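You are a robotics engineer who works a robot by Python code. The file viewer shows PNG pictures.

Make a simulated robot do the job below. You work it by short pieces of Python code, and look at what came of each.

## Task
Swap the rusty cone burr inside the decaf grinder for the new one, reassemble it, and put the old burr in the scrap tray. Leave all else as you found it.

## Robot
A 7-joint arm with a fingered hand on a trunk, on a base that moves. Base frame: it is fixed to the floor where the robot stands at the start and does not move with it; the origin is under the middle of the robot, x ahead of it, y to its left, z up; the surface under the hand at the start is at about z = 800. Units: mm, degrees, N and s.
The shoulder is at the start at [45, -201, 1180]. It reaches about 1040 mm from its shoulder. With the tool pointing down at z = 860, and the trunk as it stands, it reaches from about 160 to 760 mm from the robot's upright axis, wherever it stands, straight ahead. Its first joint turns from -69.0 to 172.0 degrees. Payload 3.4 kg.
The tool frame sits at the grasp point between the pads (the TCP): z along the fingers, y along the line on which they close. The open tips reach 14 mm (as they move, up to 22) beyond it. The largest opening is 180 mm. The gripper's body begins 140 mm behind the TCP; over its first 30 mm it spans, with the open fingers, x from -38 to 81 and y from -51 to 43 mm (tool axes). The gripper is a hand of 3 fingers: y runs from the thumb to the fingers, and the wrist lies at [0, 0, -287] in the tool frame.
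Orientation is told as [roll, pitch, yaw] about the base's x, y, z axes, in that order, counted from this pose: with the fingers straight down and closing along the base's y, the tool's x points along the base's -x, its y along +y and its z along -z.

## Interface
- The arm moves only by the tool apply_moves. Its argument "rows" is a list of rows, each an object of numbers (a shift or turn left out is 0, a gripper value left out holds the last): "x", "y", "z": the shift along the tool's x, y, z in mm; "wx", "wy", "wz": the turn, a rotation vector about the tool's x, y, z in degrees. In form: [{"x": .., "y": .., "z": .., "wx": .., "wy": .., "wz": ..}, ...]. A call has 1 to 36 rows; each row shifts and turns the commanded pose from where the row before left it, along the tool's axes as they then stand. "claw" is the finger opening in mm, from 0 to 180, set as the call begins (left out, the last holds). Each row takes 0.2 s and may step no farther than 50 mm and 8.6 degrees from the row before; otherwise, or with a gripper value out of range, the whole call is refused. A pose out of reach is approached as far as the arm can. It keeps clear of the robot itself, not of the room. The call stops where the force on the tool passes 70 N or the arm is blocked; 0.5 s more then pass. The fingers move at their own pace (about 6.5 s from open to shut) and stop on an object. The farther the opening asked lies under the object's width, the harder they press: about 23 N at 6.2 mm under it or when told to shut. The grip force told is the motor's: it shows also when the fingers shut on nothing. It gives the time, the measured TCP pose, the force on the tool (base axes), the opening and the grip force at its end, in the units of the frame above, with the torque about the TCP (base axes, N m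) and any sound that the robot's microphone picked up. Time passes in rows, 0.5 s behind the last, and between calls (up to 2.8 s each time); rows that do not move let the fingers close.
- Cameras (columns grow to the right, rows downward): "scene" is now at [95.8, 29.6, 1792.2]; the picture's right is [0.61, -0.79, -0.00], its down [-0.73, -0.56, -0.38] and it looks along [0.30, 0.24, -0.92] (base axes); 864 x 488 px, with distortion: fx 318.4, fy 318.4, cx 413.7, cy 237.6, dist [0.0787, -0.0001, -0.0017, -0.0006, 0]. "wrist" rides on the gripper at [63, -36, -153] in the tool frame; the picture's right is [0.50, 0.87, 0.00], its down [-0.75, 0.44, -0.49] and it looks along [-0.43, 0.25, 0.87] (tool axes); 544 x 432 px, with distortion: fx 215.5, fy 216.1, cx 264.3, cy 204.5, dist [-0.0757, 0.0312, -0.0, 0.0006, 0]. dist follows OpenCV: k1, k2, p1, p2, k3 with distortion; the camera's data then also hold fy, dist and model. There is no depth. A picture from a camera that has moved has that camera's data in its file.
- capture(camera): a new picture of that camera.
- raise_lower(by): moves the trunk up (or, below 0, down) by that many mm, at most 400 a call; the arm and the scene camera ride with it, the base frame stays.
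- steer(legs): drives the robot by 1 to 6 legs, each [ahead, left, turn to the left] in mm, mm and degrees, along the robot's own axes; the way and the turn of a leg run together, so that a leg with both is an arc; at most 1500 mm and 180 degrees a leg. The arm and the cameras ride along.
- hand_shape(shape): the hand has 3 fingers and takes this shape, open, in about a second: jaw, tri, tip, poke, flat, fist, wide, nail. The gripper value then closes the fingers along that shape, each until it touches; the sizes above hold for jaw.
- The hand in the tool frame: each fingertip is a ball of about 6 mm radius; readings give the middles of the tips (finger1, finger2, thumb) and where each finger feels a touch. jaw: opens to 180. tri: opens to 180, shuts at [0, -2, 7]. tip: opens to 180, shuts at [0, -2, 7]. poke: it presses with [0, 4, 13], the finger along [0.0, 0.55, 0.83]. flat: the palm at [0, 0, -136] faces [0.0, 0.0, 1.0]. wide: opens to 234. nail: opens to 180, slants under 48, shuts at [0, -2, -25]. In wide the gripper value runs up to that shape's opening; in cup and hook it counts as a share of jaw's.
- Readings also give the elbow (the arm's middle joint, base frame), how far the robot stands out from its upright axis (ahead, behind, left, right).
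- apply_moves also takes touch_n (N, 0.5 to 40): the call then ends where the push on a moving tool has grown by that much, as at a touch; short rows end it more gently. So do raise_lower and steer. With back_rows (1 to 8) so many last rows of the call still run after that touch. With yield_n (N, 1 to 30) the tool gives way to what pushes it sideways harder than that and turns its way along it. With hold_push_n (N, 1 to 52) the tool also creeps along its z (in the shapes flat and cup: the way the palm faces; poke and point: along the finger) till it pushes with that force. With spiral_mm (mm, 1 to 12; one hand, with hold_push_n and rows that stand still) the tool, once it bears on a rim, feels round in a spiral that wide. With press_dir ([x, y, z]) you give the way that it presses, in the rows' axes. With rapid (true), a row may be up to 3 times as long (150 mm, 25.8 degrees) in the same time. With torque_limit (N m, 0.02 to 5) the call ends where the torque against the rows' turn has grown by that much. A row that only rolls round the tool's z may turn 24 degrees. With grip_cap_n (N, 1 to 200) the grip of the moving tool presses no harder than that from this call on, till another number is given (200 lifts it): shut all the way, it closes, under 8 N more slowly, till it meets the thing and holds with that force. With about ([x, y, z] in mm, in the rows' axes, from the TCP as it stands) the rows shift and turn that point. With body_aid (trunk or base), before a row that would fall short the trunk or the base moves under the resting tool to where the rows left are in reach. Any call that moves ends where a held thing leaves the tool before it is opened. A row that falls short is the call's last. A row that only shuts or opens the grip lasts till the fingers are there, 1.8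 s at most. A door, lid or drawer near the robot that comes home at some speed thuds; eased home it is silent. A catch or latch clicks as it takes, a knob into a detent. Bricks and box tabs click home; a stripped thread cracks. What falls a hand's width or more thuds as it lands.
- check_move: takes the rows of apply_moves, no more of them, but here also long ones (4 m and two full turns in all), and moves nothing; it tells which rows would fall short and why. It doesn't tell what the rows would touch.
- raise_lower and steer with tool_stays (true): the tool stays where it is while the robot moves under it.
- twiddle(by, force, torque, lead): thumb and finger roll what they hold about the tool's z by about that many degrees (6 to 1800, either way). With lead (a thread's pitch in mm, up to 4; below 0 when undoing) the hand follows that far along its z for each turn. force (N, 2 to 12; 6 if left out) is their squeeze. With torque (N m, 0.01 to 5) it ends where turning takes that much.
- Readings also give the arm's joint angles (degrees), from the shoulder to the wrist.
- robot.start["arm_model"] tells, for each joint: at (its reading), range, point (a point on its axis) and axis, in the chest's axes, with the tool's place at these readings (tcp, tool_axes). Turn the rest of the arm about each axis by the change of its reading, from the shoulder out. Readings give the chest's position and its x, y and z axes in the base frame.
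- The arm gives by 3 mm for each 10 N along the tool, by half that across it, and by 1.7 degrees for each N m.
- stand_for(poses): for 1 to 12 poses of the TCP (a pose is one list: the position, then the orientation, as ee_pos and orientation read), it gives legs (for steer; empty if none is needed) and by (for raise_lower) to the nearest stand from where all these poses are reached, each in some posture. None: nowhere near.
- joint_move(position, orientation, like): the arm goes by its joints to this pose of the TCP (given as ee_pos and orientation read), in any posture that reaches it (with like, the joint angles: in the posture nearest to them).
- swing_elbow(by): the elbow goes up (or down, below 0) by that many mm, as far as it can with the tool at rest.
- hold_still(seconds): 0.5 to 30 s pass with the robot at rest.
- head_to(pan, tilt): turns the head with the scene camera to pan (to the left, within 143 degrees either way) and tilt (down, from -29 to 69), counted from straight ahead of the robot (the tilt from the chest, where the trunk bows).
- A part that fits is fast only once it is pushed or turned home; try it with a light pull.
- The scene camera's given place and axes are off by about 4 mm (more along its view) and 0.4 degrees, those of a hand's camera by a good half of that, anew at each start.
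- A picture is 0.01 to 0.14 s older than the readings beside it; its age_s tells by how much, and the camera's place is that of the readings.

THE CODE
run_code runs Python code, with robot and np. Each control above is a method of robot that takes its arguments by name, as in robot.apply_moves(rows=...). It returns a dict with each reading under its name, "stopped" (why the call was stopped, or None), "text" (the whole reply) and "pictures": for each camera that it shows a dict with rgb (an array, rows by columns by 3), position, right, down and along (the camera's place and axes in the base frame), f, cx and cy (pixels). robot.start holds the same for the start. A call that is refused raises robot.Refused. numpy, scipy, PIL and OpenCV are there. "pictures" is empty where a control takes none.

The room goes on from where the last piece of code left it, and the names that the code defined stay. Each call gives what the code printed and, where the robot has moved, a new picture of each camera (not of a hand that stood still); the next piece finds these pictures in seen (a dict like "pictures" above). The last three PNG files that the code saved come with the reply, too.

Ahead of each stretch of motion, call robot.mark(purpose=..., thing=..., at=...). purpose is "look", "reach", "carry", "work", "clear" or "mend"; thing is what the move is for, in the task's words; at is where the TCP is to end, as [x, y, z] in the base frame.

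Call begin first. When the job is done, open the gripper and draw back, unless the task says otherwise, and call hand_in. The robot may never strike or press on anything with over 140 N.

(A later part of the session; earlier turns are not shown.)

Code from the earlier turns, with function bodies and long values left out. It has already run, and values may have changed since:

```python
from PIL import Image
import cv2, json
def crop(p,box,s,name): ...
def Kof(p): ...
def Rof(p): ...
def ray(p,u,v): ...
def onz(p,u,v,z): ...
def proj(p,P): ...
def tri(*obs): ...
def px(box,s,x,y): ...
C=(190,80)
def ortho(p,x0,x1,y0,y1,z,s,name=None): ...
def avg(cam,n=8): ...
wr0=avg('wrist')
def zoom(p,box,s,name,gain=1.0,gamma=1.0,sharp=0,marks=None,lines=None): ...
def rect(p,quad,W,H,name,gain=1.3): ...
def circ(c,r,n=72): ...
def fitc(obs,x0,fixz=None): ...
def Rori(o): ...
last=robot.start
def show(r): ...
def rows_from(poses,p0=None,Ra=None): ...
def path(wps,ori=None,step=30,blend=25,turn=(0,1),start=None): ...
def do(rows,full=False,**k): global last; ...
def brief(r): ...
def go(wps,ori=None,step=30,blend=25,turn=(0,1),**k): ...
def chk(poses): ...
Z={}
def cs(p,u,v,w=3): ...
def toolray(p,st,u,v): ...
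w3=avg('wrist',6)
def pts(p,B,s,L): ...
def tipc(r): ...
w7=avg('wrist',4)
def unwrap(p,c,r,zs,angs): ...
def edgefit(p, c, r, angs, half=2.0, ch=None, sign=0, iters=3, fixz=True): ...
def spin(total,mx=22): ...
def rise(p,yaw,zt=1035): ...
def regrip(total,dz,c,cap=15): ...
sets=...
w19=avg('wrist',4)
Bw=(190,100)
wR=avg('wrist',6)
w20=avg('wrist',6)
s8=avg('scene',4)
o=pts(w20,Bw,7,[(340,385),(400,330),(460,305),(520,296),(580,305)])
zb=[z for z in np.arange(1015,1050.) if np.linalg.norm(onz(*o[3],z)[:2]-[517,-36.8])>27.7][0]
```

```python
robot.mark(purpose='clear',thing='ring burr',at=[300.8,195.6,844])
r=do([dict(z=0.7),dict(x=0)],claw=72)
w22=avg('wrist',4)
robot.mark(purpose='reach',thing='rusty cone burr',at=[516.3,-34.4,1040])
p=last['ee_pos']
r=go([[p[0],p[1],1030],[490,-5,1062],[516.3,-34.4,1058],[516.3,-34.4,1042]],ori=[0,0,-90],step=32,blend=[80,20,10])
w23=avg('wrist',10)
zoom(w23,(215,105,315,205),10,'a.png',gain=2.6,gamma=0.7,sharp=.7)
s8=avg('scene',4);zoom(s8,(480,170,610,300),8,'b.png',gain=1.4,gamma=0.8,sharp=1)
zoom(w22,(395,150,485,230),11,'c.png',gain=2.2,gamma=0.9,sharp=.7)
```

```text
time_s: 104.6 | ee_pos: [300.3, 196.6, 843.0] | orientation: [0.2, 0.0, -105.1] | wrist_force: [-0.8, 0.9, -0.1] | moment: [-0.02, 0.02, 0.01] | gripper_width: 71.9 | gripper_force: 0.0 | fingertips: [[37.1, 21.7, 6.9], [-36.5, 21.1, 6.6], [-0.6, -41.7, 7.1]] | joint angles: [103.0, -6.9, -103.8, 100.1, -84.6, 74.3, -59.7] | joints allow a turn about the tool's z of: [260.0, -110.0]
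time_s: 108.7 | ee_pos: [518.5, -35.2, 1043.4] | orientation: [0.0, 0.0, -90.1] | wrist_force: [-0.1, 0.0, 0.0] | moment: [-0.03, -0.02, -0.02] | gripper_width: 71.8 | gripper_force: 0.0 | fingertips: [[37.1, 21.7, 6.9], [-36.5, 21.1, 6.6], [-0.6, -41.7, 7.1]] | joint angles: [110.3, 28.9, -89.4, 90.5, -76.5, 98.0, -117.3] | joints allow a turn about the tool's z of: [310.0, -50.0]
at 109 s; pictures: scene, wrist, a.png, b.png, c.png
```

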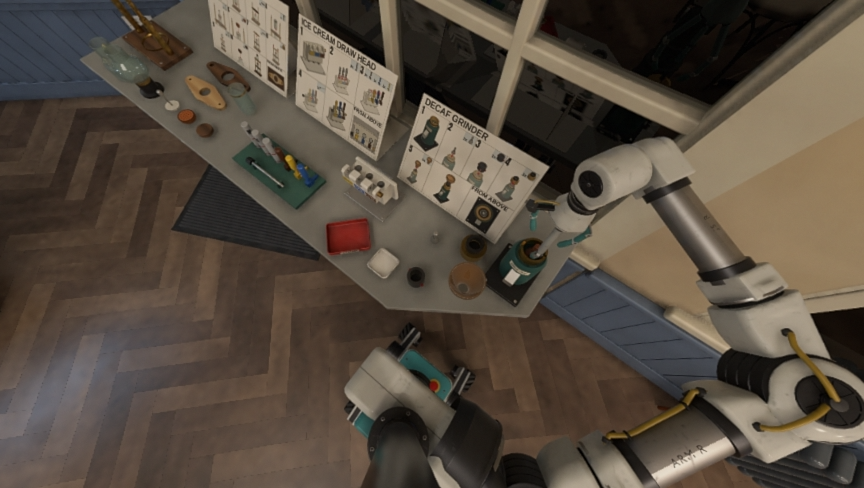

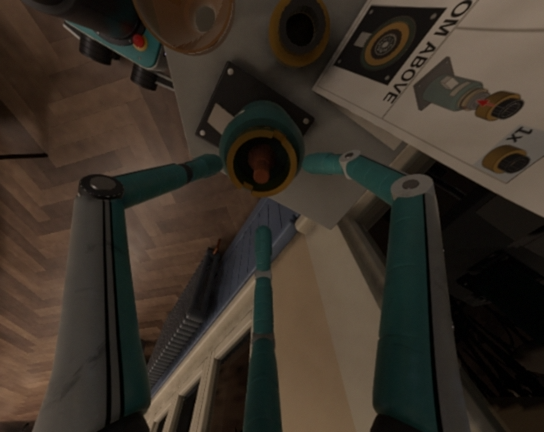

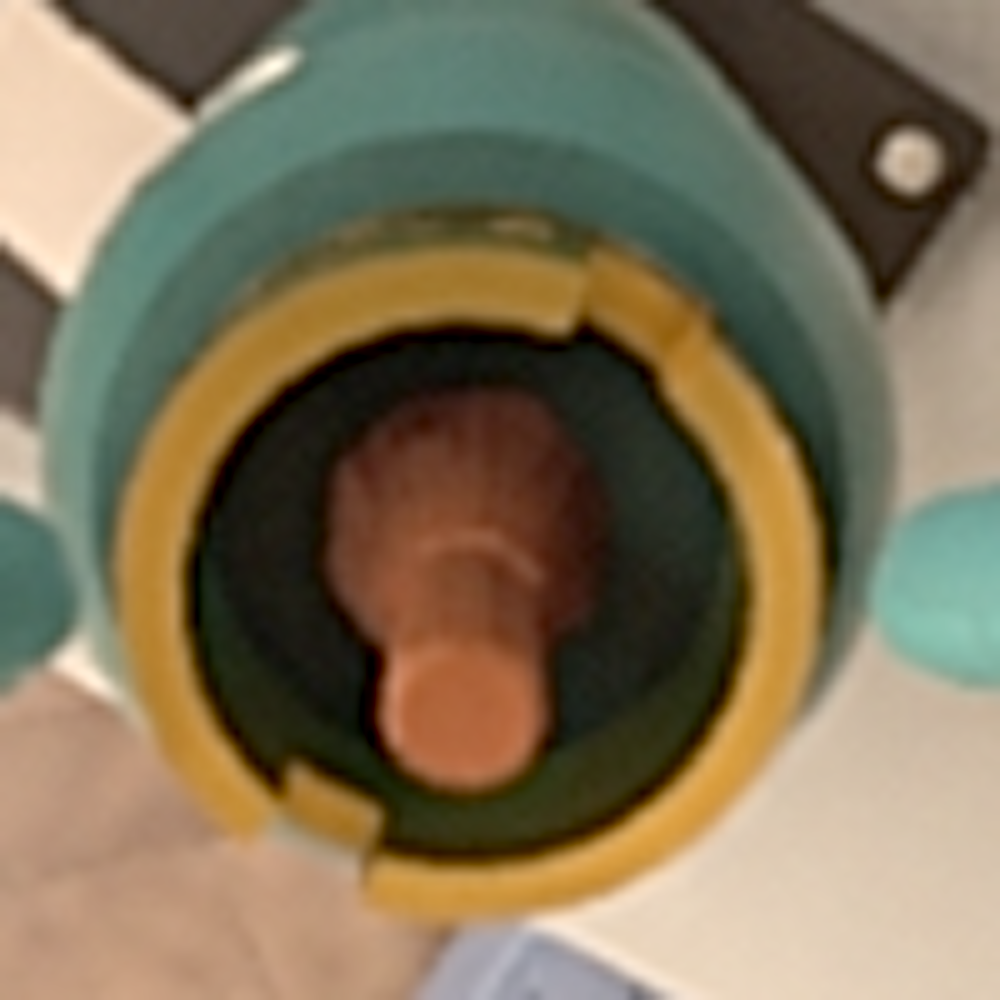

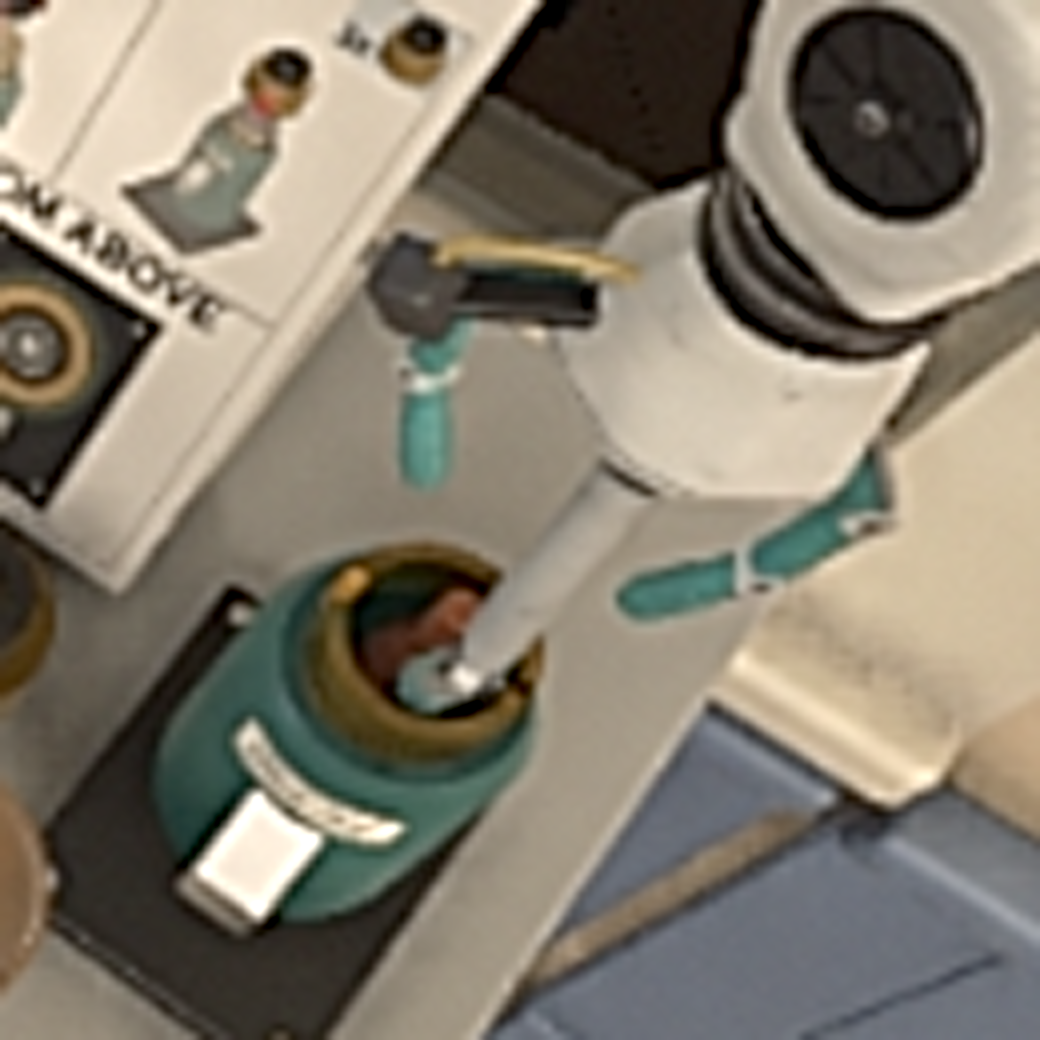

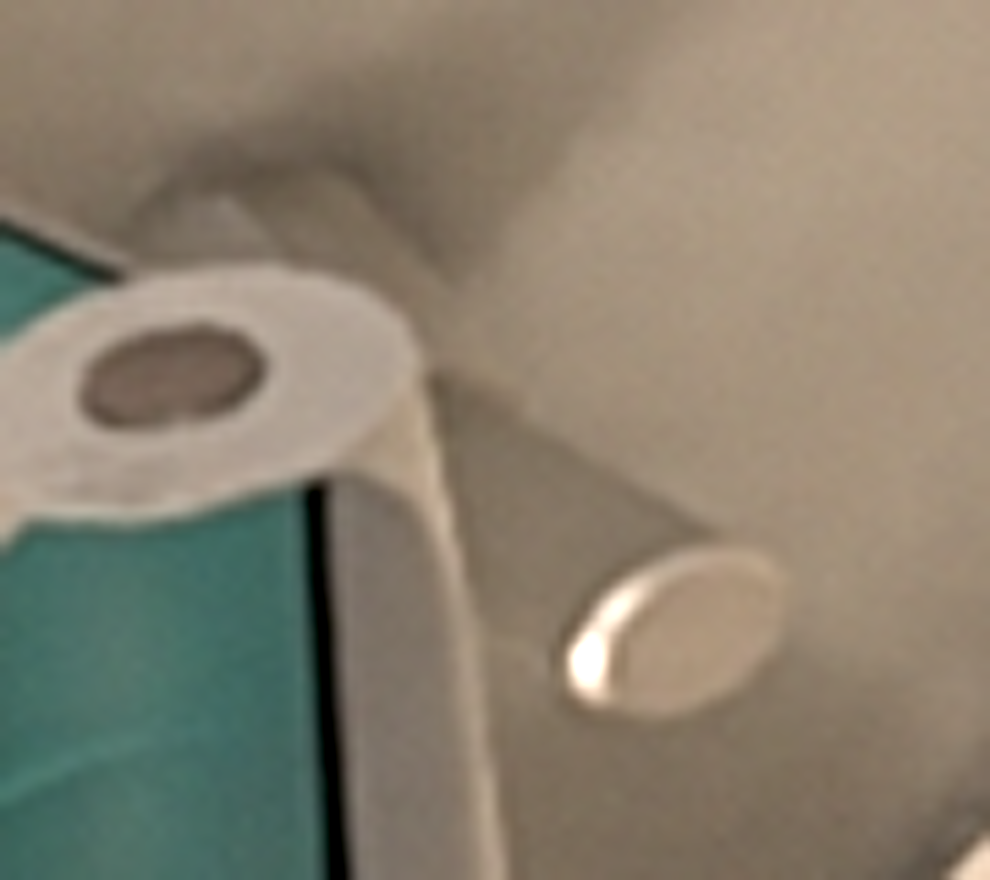

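```python
print('new tip',tri((w3,*px((300,225),12,518,660)),(w22,*px((395,150),11,695,637)),(wr0,*px(C,4,750,434))))
robot.mark(purpose='reach',thing='rusty cone burr',at=[516.3,-34.4,1011])
r=do(path([[516.3,-34.4,1010]],ori=[0,0,-90],step=12,start=dict(ee_pos=[517.8,-35.1,1043],orientation=[0,0,-90]))+[dict(x=0)]*8,claw=0,grip_cap_n=14)
print(tipc(last));wO=avg('wrist',8)
zoom(wO,(215,120,315,220),10,'a.png',gain=2.6,gamma=0.7,sharp=.7)
```

```text
new tip (array([447.2, 225.2, 857.7]), [1.4, 1.8, 2.9])
time_s: 111.6 | ee_pos: [514.8, -35.3, 1008.8] | orientation: [0.1, 0.0, -90.2] | wrist_force: [0.2, 0.1, 0.5] | mean force: [0.13, -0.28, 0.2] | moment: [0.02, -0.01, 0.0] | gripper_width: 12.8 | gripper_force: 10.0 | fingertips: [[11.2, 6.3, 6.1], [-8.8, 5.3, 6.6], [0.3, -9.1, 6.3]] | touch: [[8.3, 5.2, 6.8], [-4.6, 3.8, 6.4], [0.7, -4.7, 6.0]] | joint angles: [107.6, 29.7, -90.4, 93.1, -78.8, 95.4, -115.9] | joints allow a turn about the tool's z of: [310.0, -50.0]
(array([1.4, 1.7]), np.float64(10.831098190530032), array([ 516.5,  -33.9, 1001.8]))
at 112 s; pictures: scene, wrist, a.png
```

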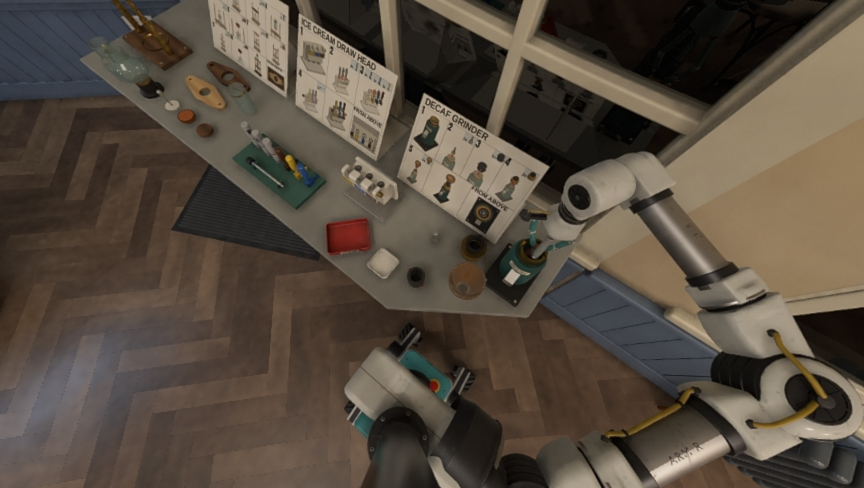

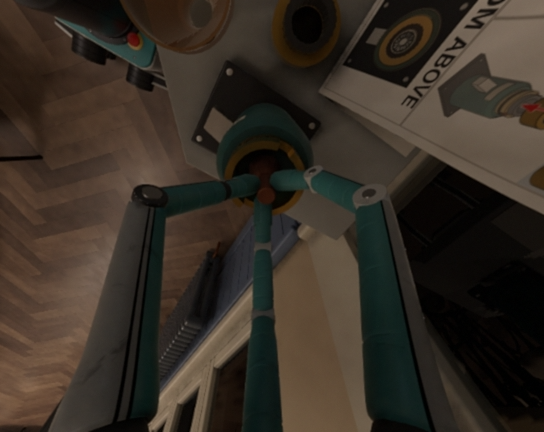

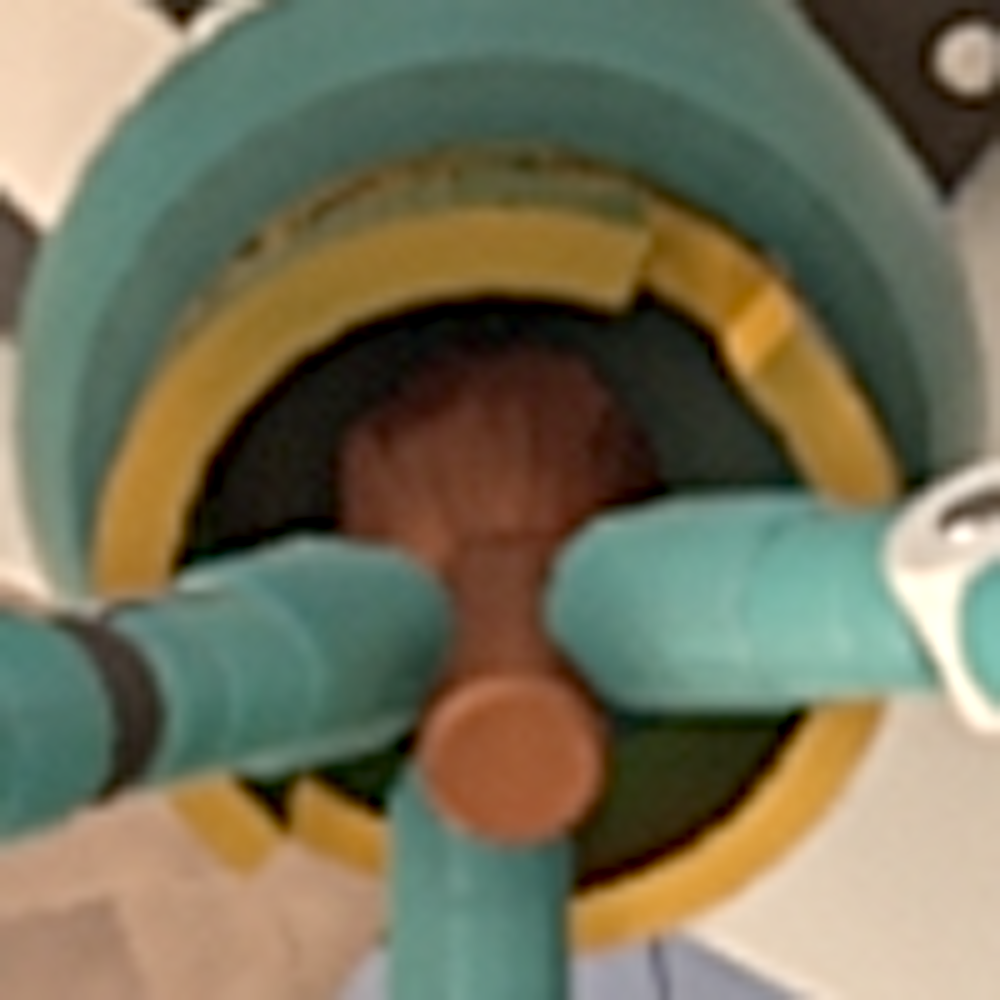

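```python
Z['old_grasp']=(last['ee_pos'],last['orientation'],last['fingertips'])
robot.mark(purpose='work',thing='rusty cone burr: lift it out',at=[514.8,-35.3,1060])
r=go([[514.8,-35.3,1062]],step=5,touch_n=6)
print(tipc(last));w24=avg('wrist',10)
zoom(w24,(215,105,315,205),10,'a.png',gain=2.6,gamma=0.7,sharp=.7)
s8=avg('scene',6);zoom(s8,(500,215,570,285),14,'b.png',gain=1.8,gamma=0.8,sharp=1)
```

```text
time_s: 114.7 | ee_pos: [516.6, -35.2, 1062.3] | orientation: [0.0, 0.0, -90.1] | wrist_force: [0.6, 0.0, -0.7] | moment: [-0.03, -0.02, 0.06] | gripper_width: 11.8 | gripper_force: 13.9 | fingertips: [[11.9, 6.7, 7.0], [-7.8, 4.5, 6.1], [0.0, -8.2, 6.6]] | touch: [[8.6, 5.2, 6.9], [-3.8, 3.9, 7.0], [0.4, -5.0, 5.5]] | joint angles: [112.4, 28.7, -89.0, 89.8, -74.8, 99.3, -117.4] | joints allow a turn about the tool's z of: [310.0, -50.0]
(array([2.4, 2. ]), np.float64(10.535979078293192), array([ 518.7,  -32.8, 1055.3]))
at 115 s; pictures: scene, wrist, a.png, b.png
```

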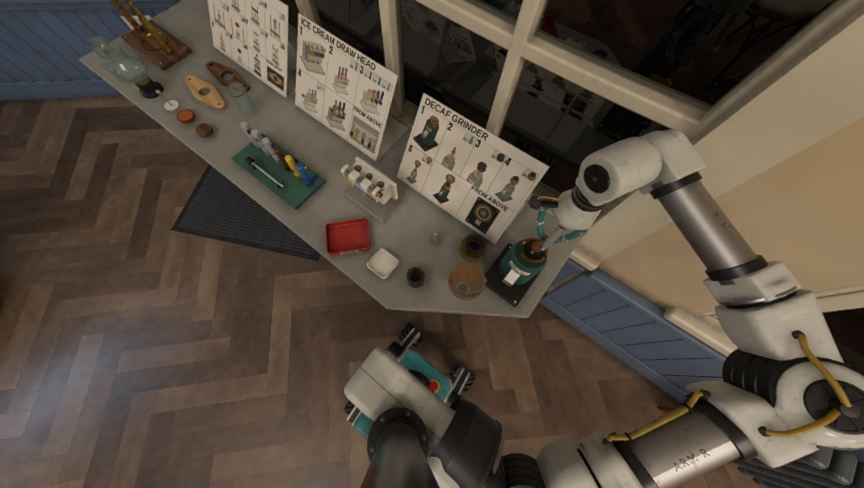

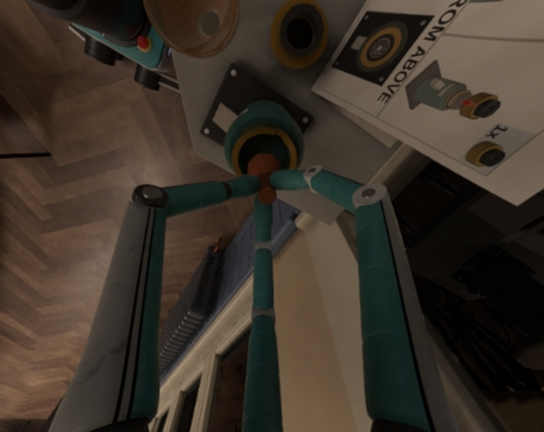

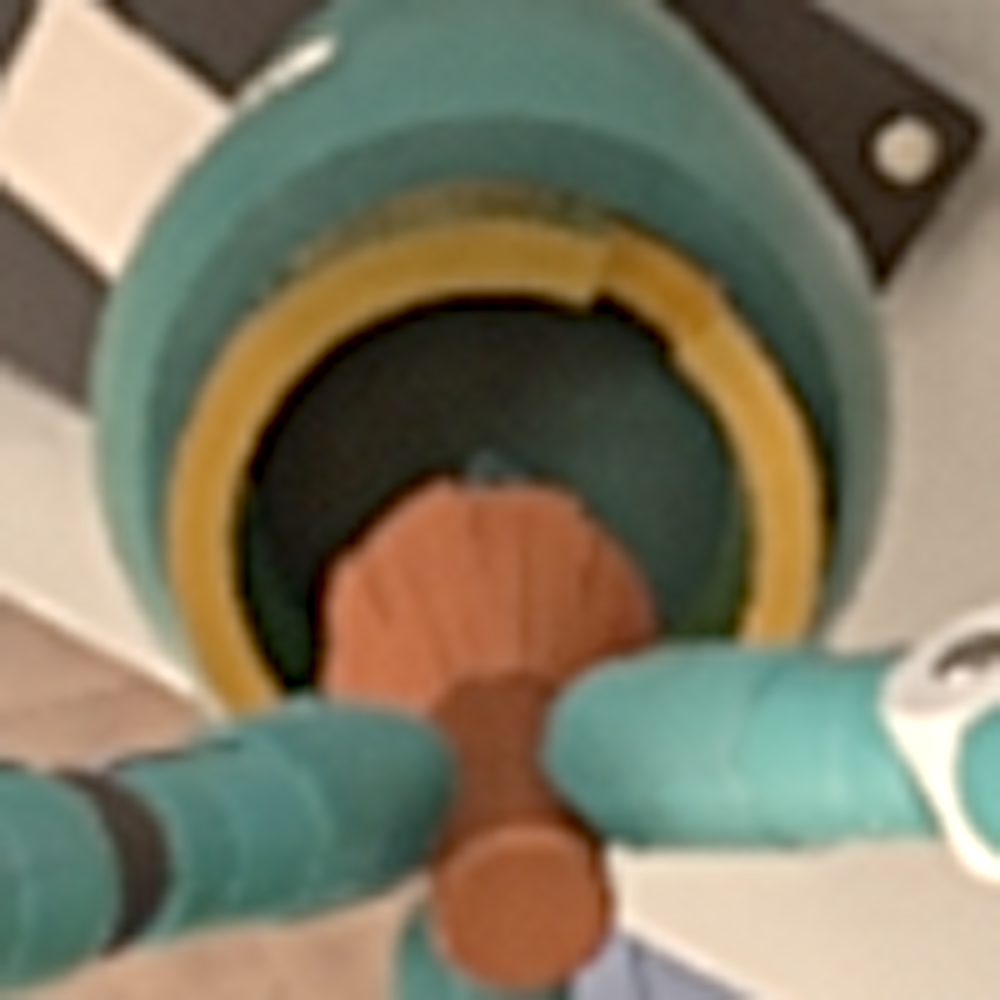

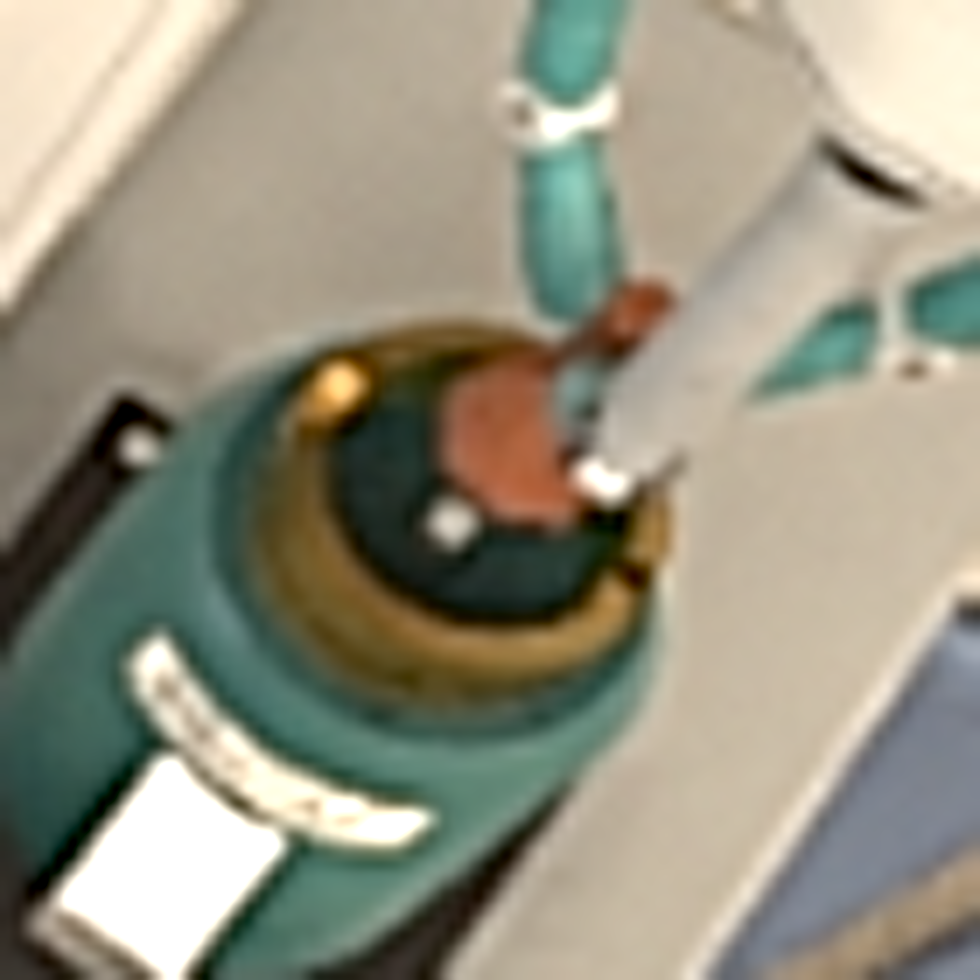

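```python
def top(p,c,z,half=22,s=20,gain=2.6,gamma=.7,sharp=1.0):
    xs=np.arange(c[0]+half,c[0]-half,-1/s);ys=np.arange(c[1]+half,c[1]-half,-1/s)
    X,Y=np.meshgrid(xs,ys,indexing='ij')
    uv=proj(p,np.c_[X.ravel(),Y.ravel(),np.full(X.size,z)]).astype(np.float32).reshape(*X.shape,2)
    a=p['f32'].astype(np.float32);a=a+sharp*(a-cv2.GaussianBlur(a,(0,0),1.2))
    im=cv2.remap(a,uv[...,0],uv[...,1],cv2.INTER_CUBIC)
    return (np.clip(im*gain/255,0,1)**gamma*255).astype(np.uint8)[:2*half*s,:2*half*s]
Image.fromarray(np.hstack([top(w24,[517,-35],1017,s=11),top(w23,[516.3,-35.5],963,s=11,gain=5),top(wO,[516.3,-35.5],963,s=11,gain=5)])).save('a.png')
a=zoom(w7,(285,265,335,345),14,'b.png',gain=1.7,gamma=.9,sharp=1.5)
Image.fromarray(top(w24,[516.3,-35.5],963,s=16,gain=9)).save('c.png')
```

```text
at 115 s; pictures: a.png, b.png, c.png
```

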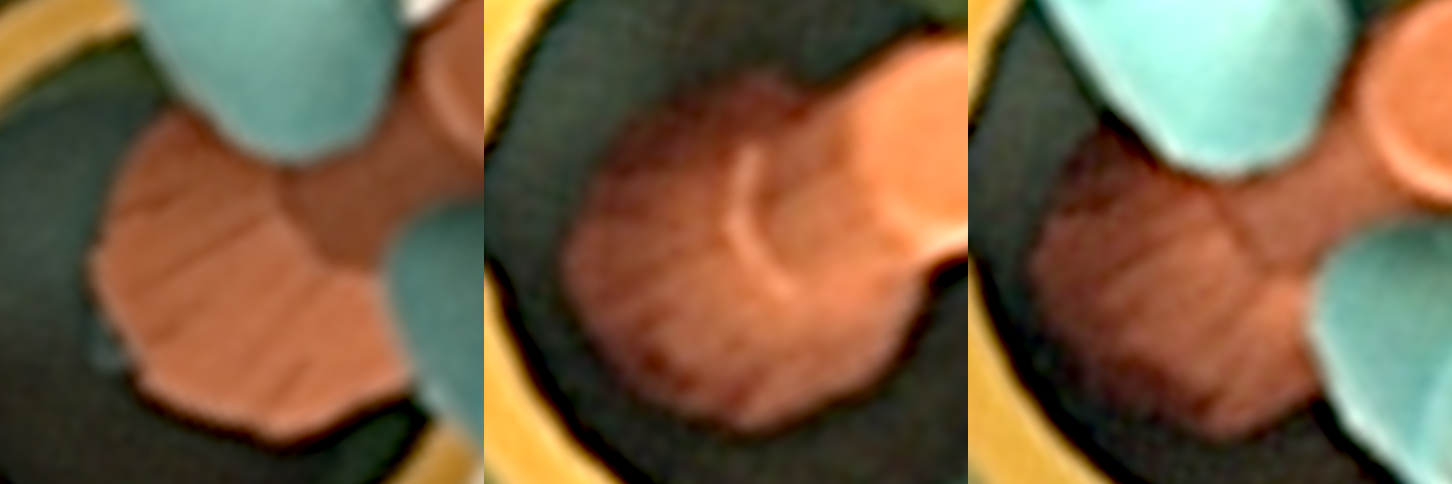

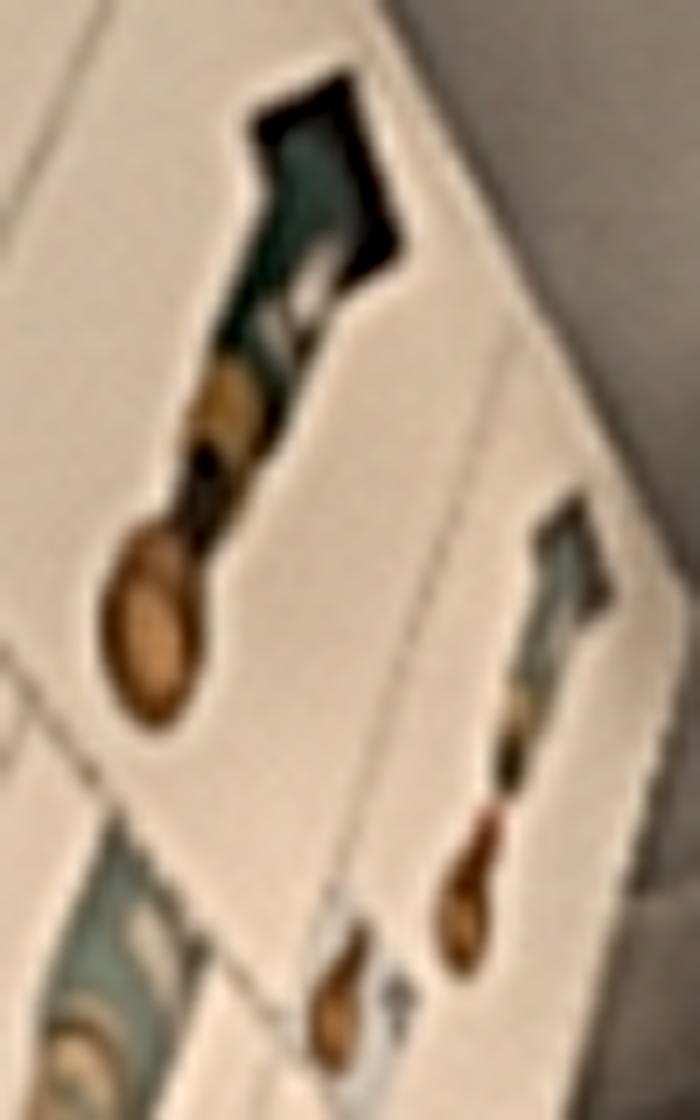

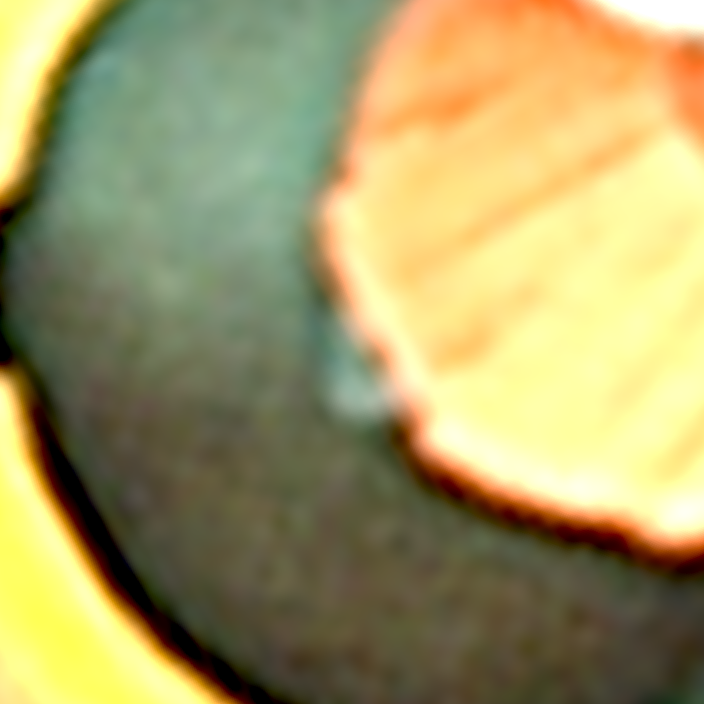

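```python
robot.mark(purpose='carry',thing='old burr: stand it aside till the grinder is reassembled',at=[380,248,849])
r=go([[490,20,1062],[380,248,1010],[380,248,866]],ori=[0,0,-90],step=32,blend=[20,90])
r=go([[380,248,835]],ori=[0,0,-90],step=2.2,touch_n=2)
Z['old_put']=(last['ee_pos'],last['orientation'],last['fingertips']);print(tipc(last))
w25=avg('wrist',8)
zoom(w25,(215,105,385,235),7,'a.png',gain=2.2,gamma=0.9,sharp=.7)
```

```text
time_s: 118.4 | ee_pos: [380.5, 248.2, 866.7] | orientation: [0.1, -0.1, -90.1] | wrist_force: [0.7, 1.0, -1.6] | moment: [-0.03, 0.02, 0.01] | gripper_width: 11.8 | gripper_force: 13.8 | fingertips: [[10.7, 5.7, 6.5], [-7.8, 4.5, 6.1], [0.0, -8.2, 6.6]] | touch: [[7.9, 5.6, 7.2], [-3.8, 4.4, 6.9], [1.2, -4.9, 6.8]] | joint angles: [100.5, -10.4, -100.0, 81.7, -83.0, 80.1, -88.9] | joints allow a turn about the tool's z of: [280.0, -80.0]
time_s: 121.3 | ee_pos: [379.9, 247.4, 848.8] | orientation: [0.1, 0.0, -90.1] | wrist_force: [-0.7, -0.4, -0.7] | moment: [0.0, -0.03, 0.03] | gripper_width: 10.7 | gripper_force: 14.0 | fingertips: [[10.7, 5.7, 6.5], [-7.8, 4.5, 6.1], [0.4, -9.3, 5.7]] | touch: [[8.1, 4.9, 7.3], [-4.3, 4.0, 7.1], [1.4, -4.7, 6.6]] | joint angles: [99.1, -10.6, -101.2, 81.5, -84.1, 78.9, -88.7] | joints allow a turn about the tool's z of: [270.0, -80.0] | stopped in row 12: the force on the tool changed by as much as was asked; the commanded pose now lies on the row's line, as far along as the tool got
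(array([1.7, 0.8]), np.float64(10.211548121011738), array([380.7, 249.1, 841.8]))
at 121 s; pictures: scene, wrist, a.png
```

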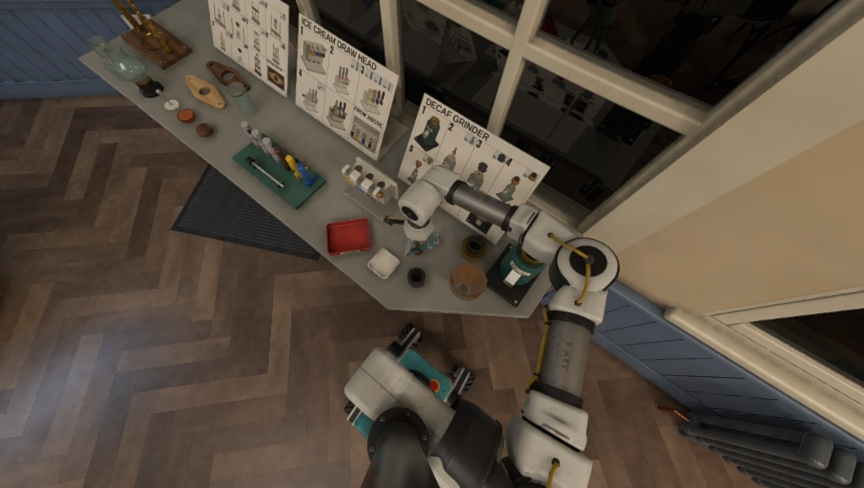

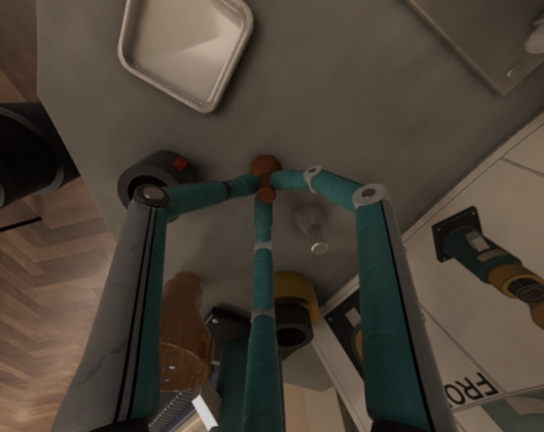

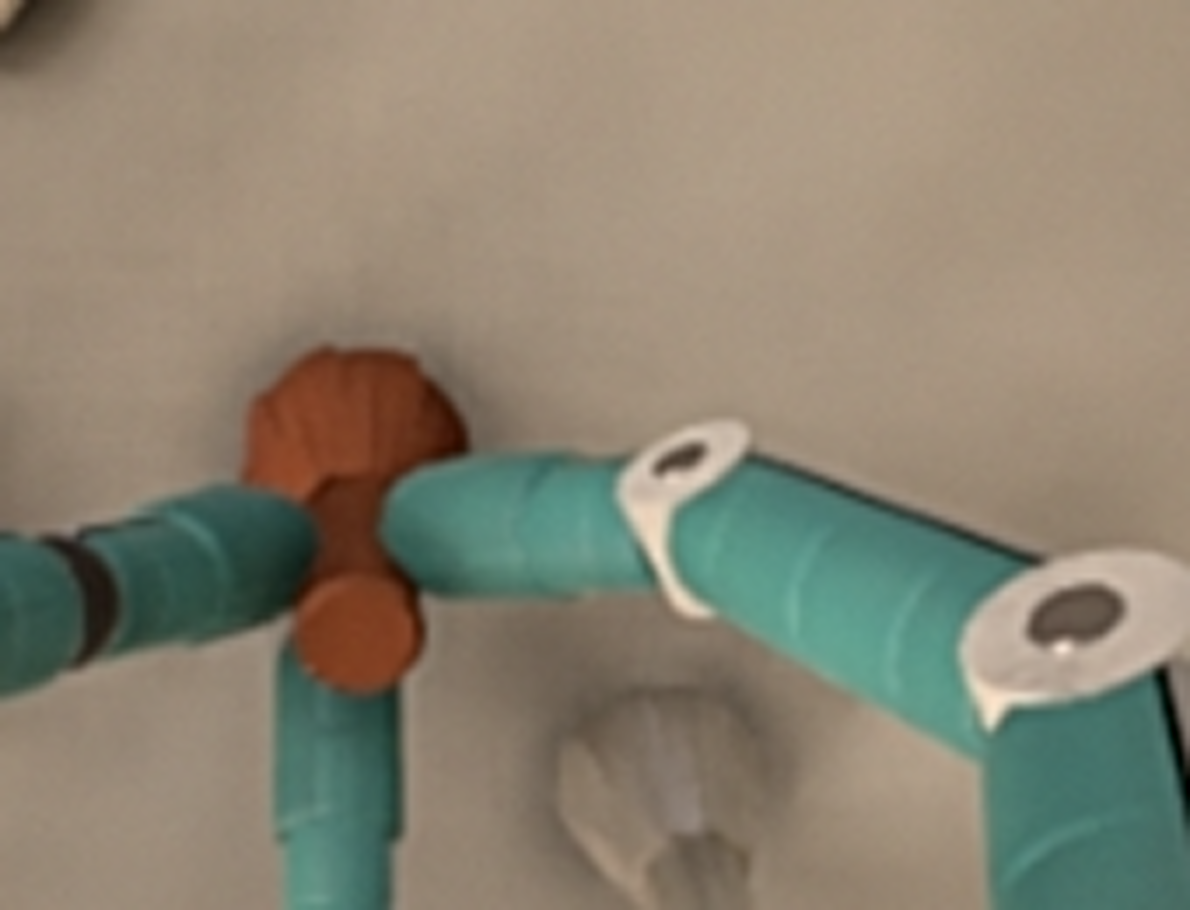

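```python
robot.mark(purpose='clear',thing='old burr',at=[380,247.4,849])
r=do([dict(x=0)]*2,claw=36)
w26=avg('wrist',10)
zoom(w26,(235,140,345,265),9,'a.png',gain=2.2,gamma=1.1,sharp=.7)
Image.fromarray(np.hstack([top(w26,[380.5,248],803,s=16,gain=2.4,gamma=1.6),top(w26,[447,225],803,s=16,gain=2.4,gamma=1.6)])).save('b.png')
```

```text
time_s: 122.8 | ee_pos: [379.8, 247.3, 848.9] | orientation: [0.1, -0.1, -90.2] | wrist_force: [-0.1, -0.1, -0.3] | mean force: [0.14, 0.31, 0.11] | moment: [0.03, 0.0, 0.01] | gripper_width: 36.1 | gripper_force: 0.0 | fingertips: [[21.3, 12.2, 7.0], [-21.5, 12.7, 6.8], [0.0, -24.7, 7.5]] | joint angles: [99.1, -10.5, -101.1, 81.6, -84.1, 78.9, -88.7] | joints allow a turn about the tool's z of: [270.0, -80.0]
at 123 s; pictures: scene, wrist, a.png, b.png
```

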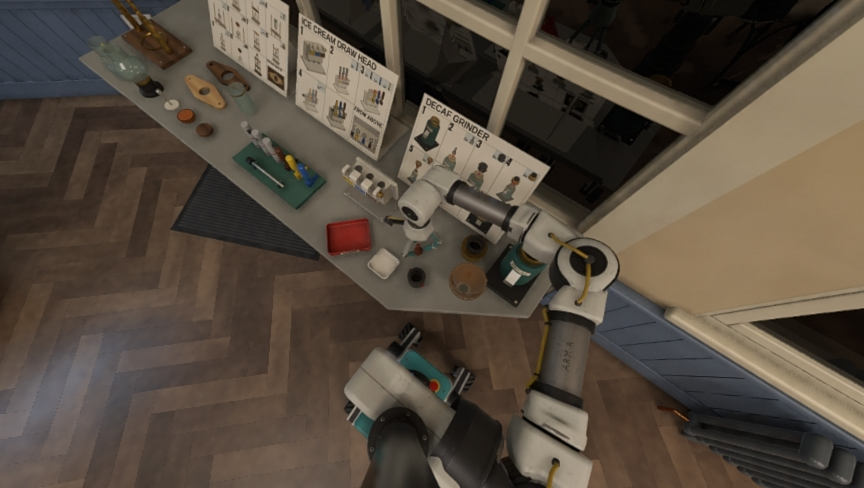

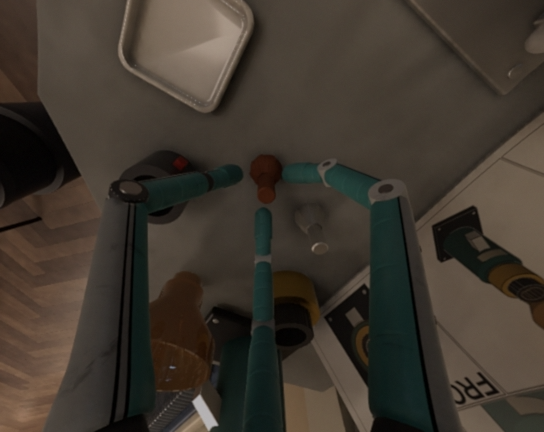

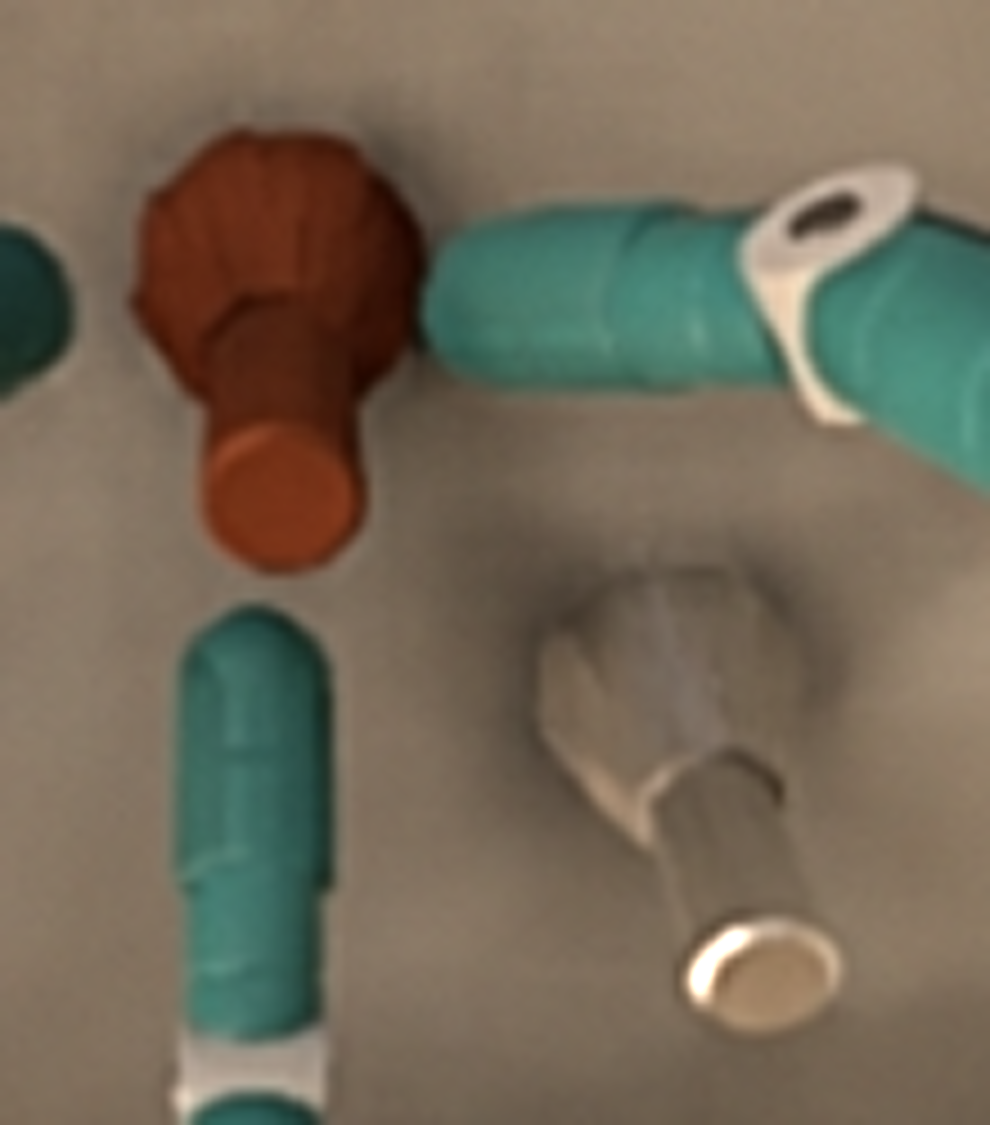

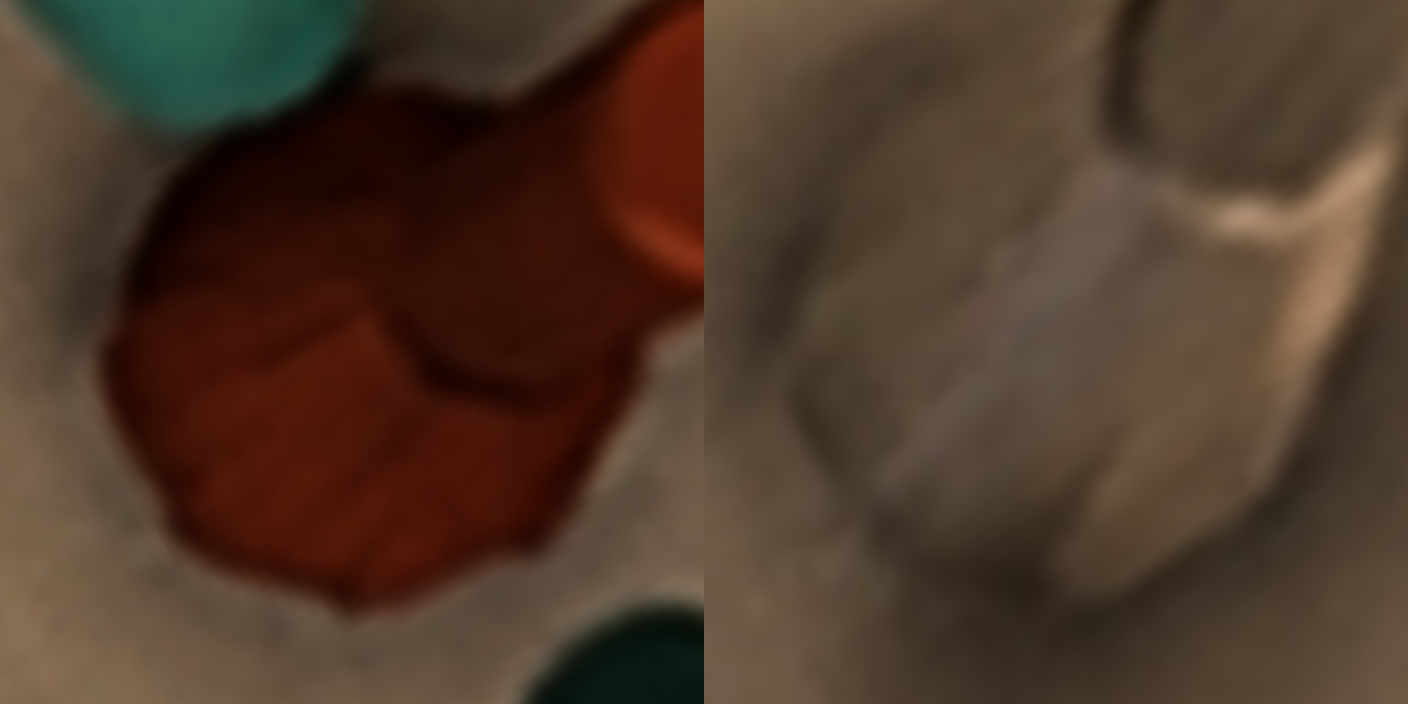

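```python
Bw=(235,140)
a=onz(w26,*px(Bw,9,285,503),858);b=onz(w26,*px(Bw,9,766,982),858);print(a,b)
Z['old_xy']=a
robot.mark(purpose='reach',thing='new cone burr',at=[447,225,849])
tgt=np.array([380.5,248.5])+(b-a)[:2]-[.5,.5];print(tgt)
r=go([[379.8,247.3,895],[tgt[0],tgt[1],895],[tgt[0],tgt[1],848]],ori=[0,0,-90],step=18,blend=22)
w27=avg('wrist',12)
zoom(w27,(235,140,300,215),14,'a.png',gain=2.2,gamma=1.1,sharp=.7)
Image.fromarray(np.hstack([top(w26,[380.5,247],803,s=16,gain=2.4,gamma=1.6),top(w27,[447.5,225],803,s=16,gain=2.6,gamma=2)])).save('b.png')
```

```text
[380.5 247.8 858. ] [447.3 225.9 858. ]
[446.8 226.1]
time_s: 125.5 | ee_pos: [447.6, 228.4, 847.4] | orientation: [0.0, 0.1, -89.8] | wrist_force: [0.3, -0.2, 0.9] | moment: [0.0, 0.01, 0.0] | gripper_width: 36.0 | gripper_force: 0.0 | fingertips: [[21.3, 12.2, 7.0], [-21.5, 12.7, 6.8], [0.0, -24.9, 8.0]] | joint angles: [97.8, -7.0, -100.9, 74.9, -84.2, 79.9, -99.1] | joints allow a turn about the tool's z of: [290.0, -70.0]
at 126 s; pictures: scene, wrist, a.png, b.png
```

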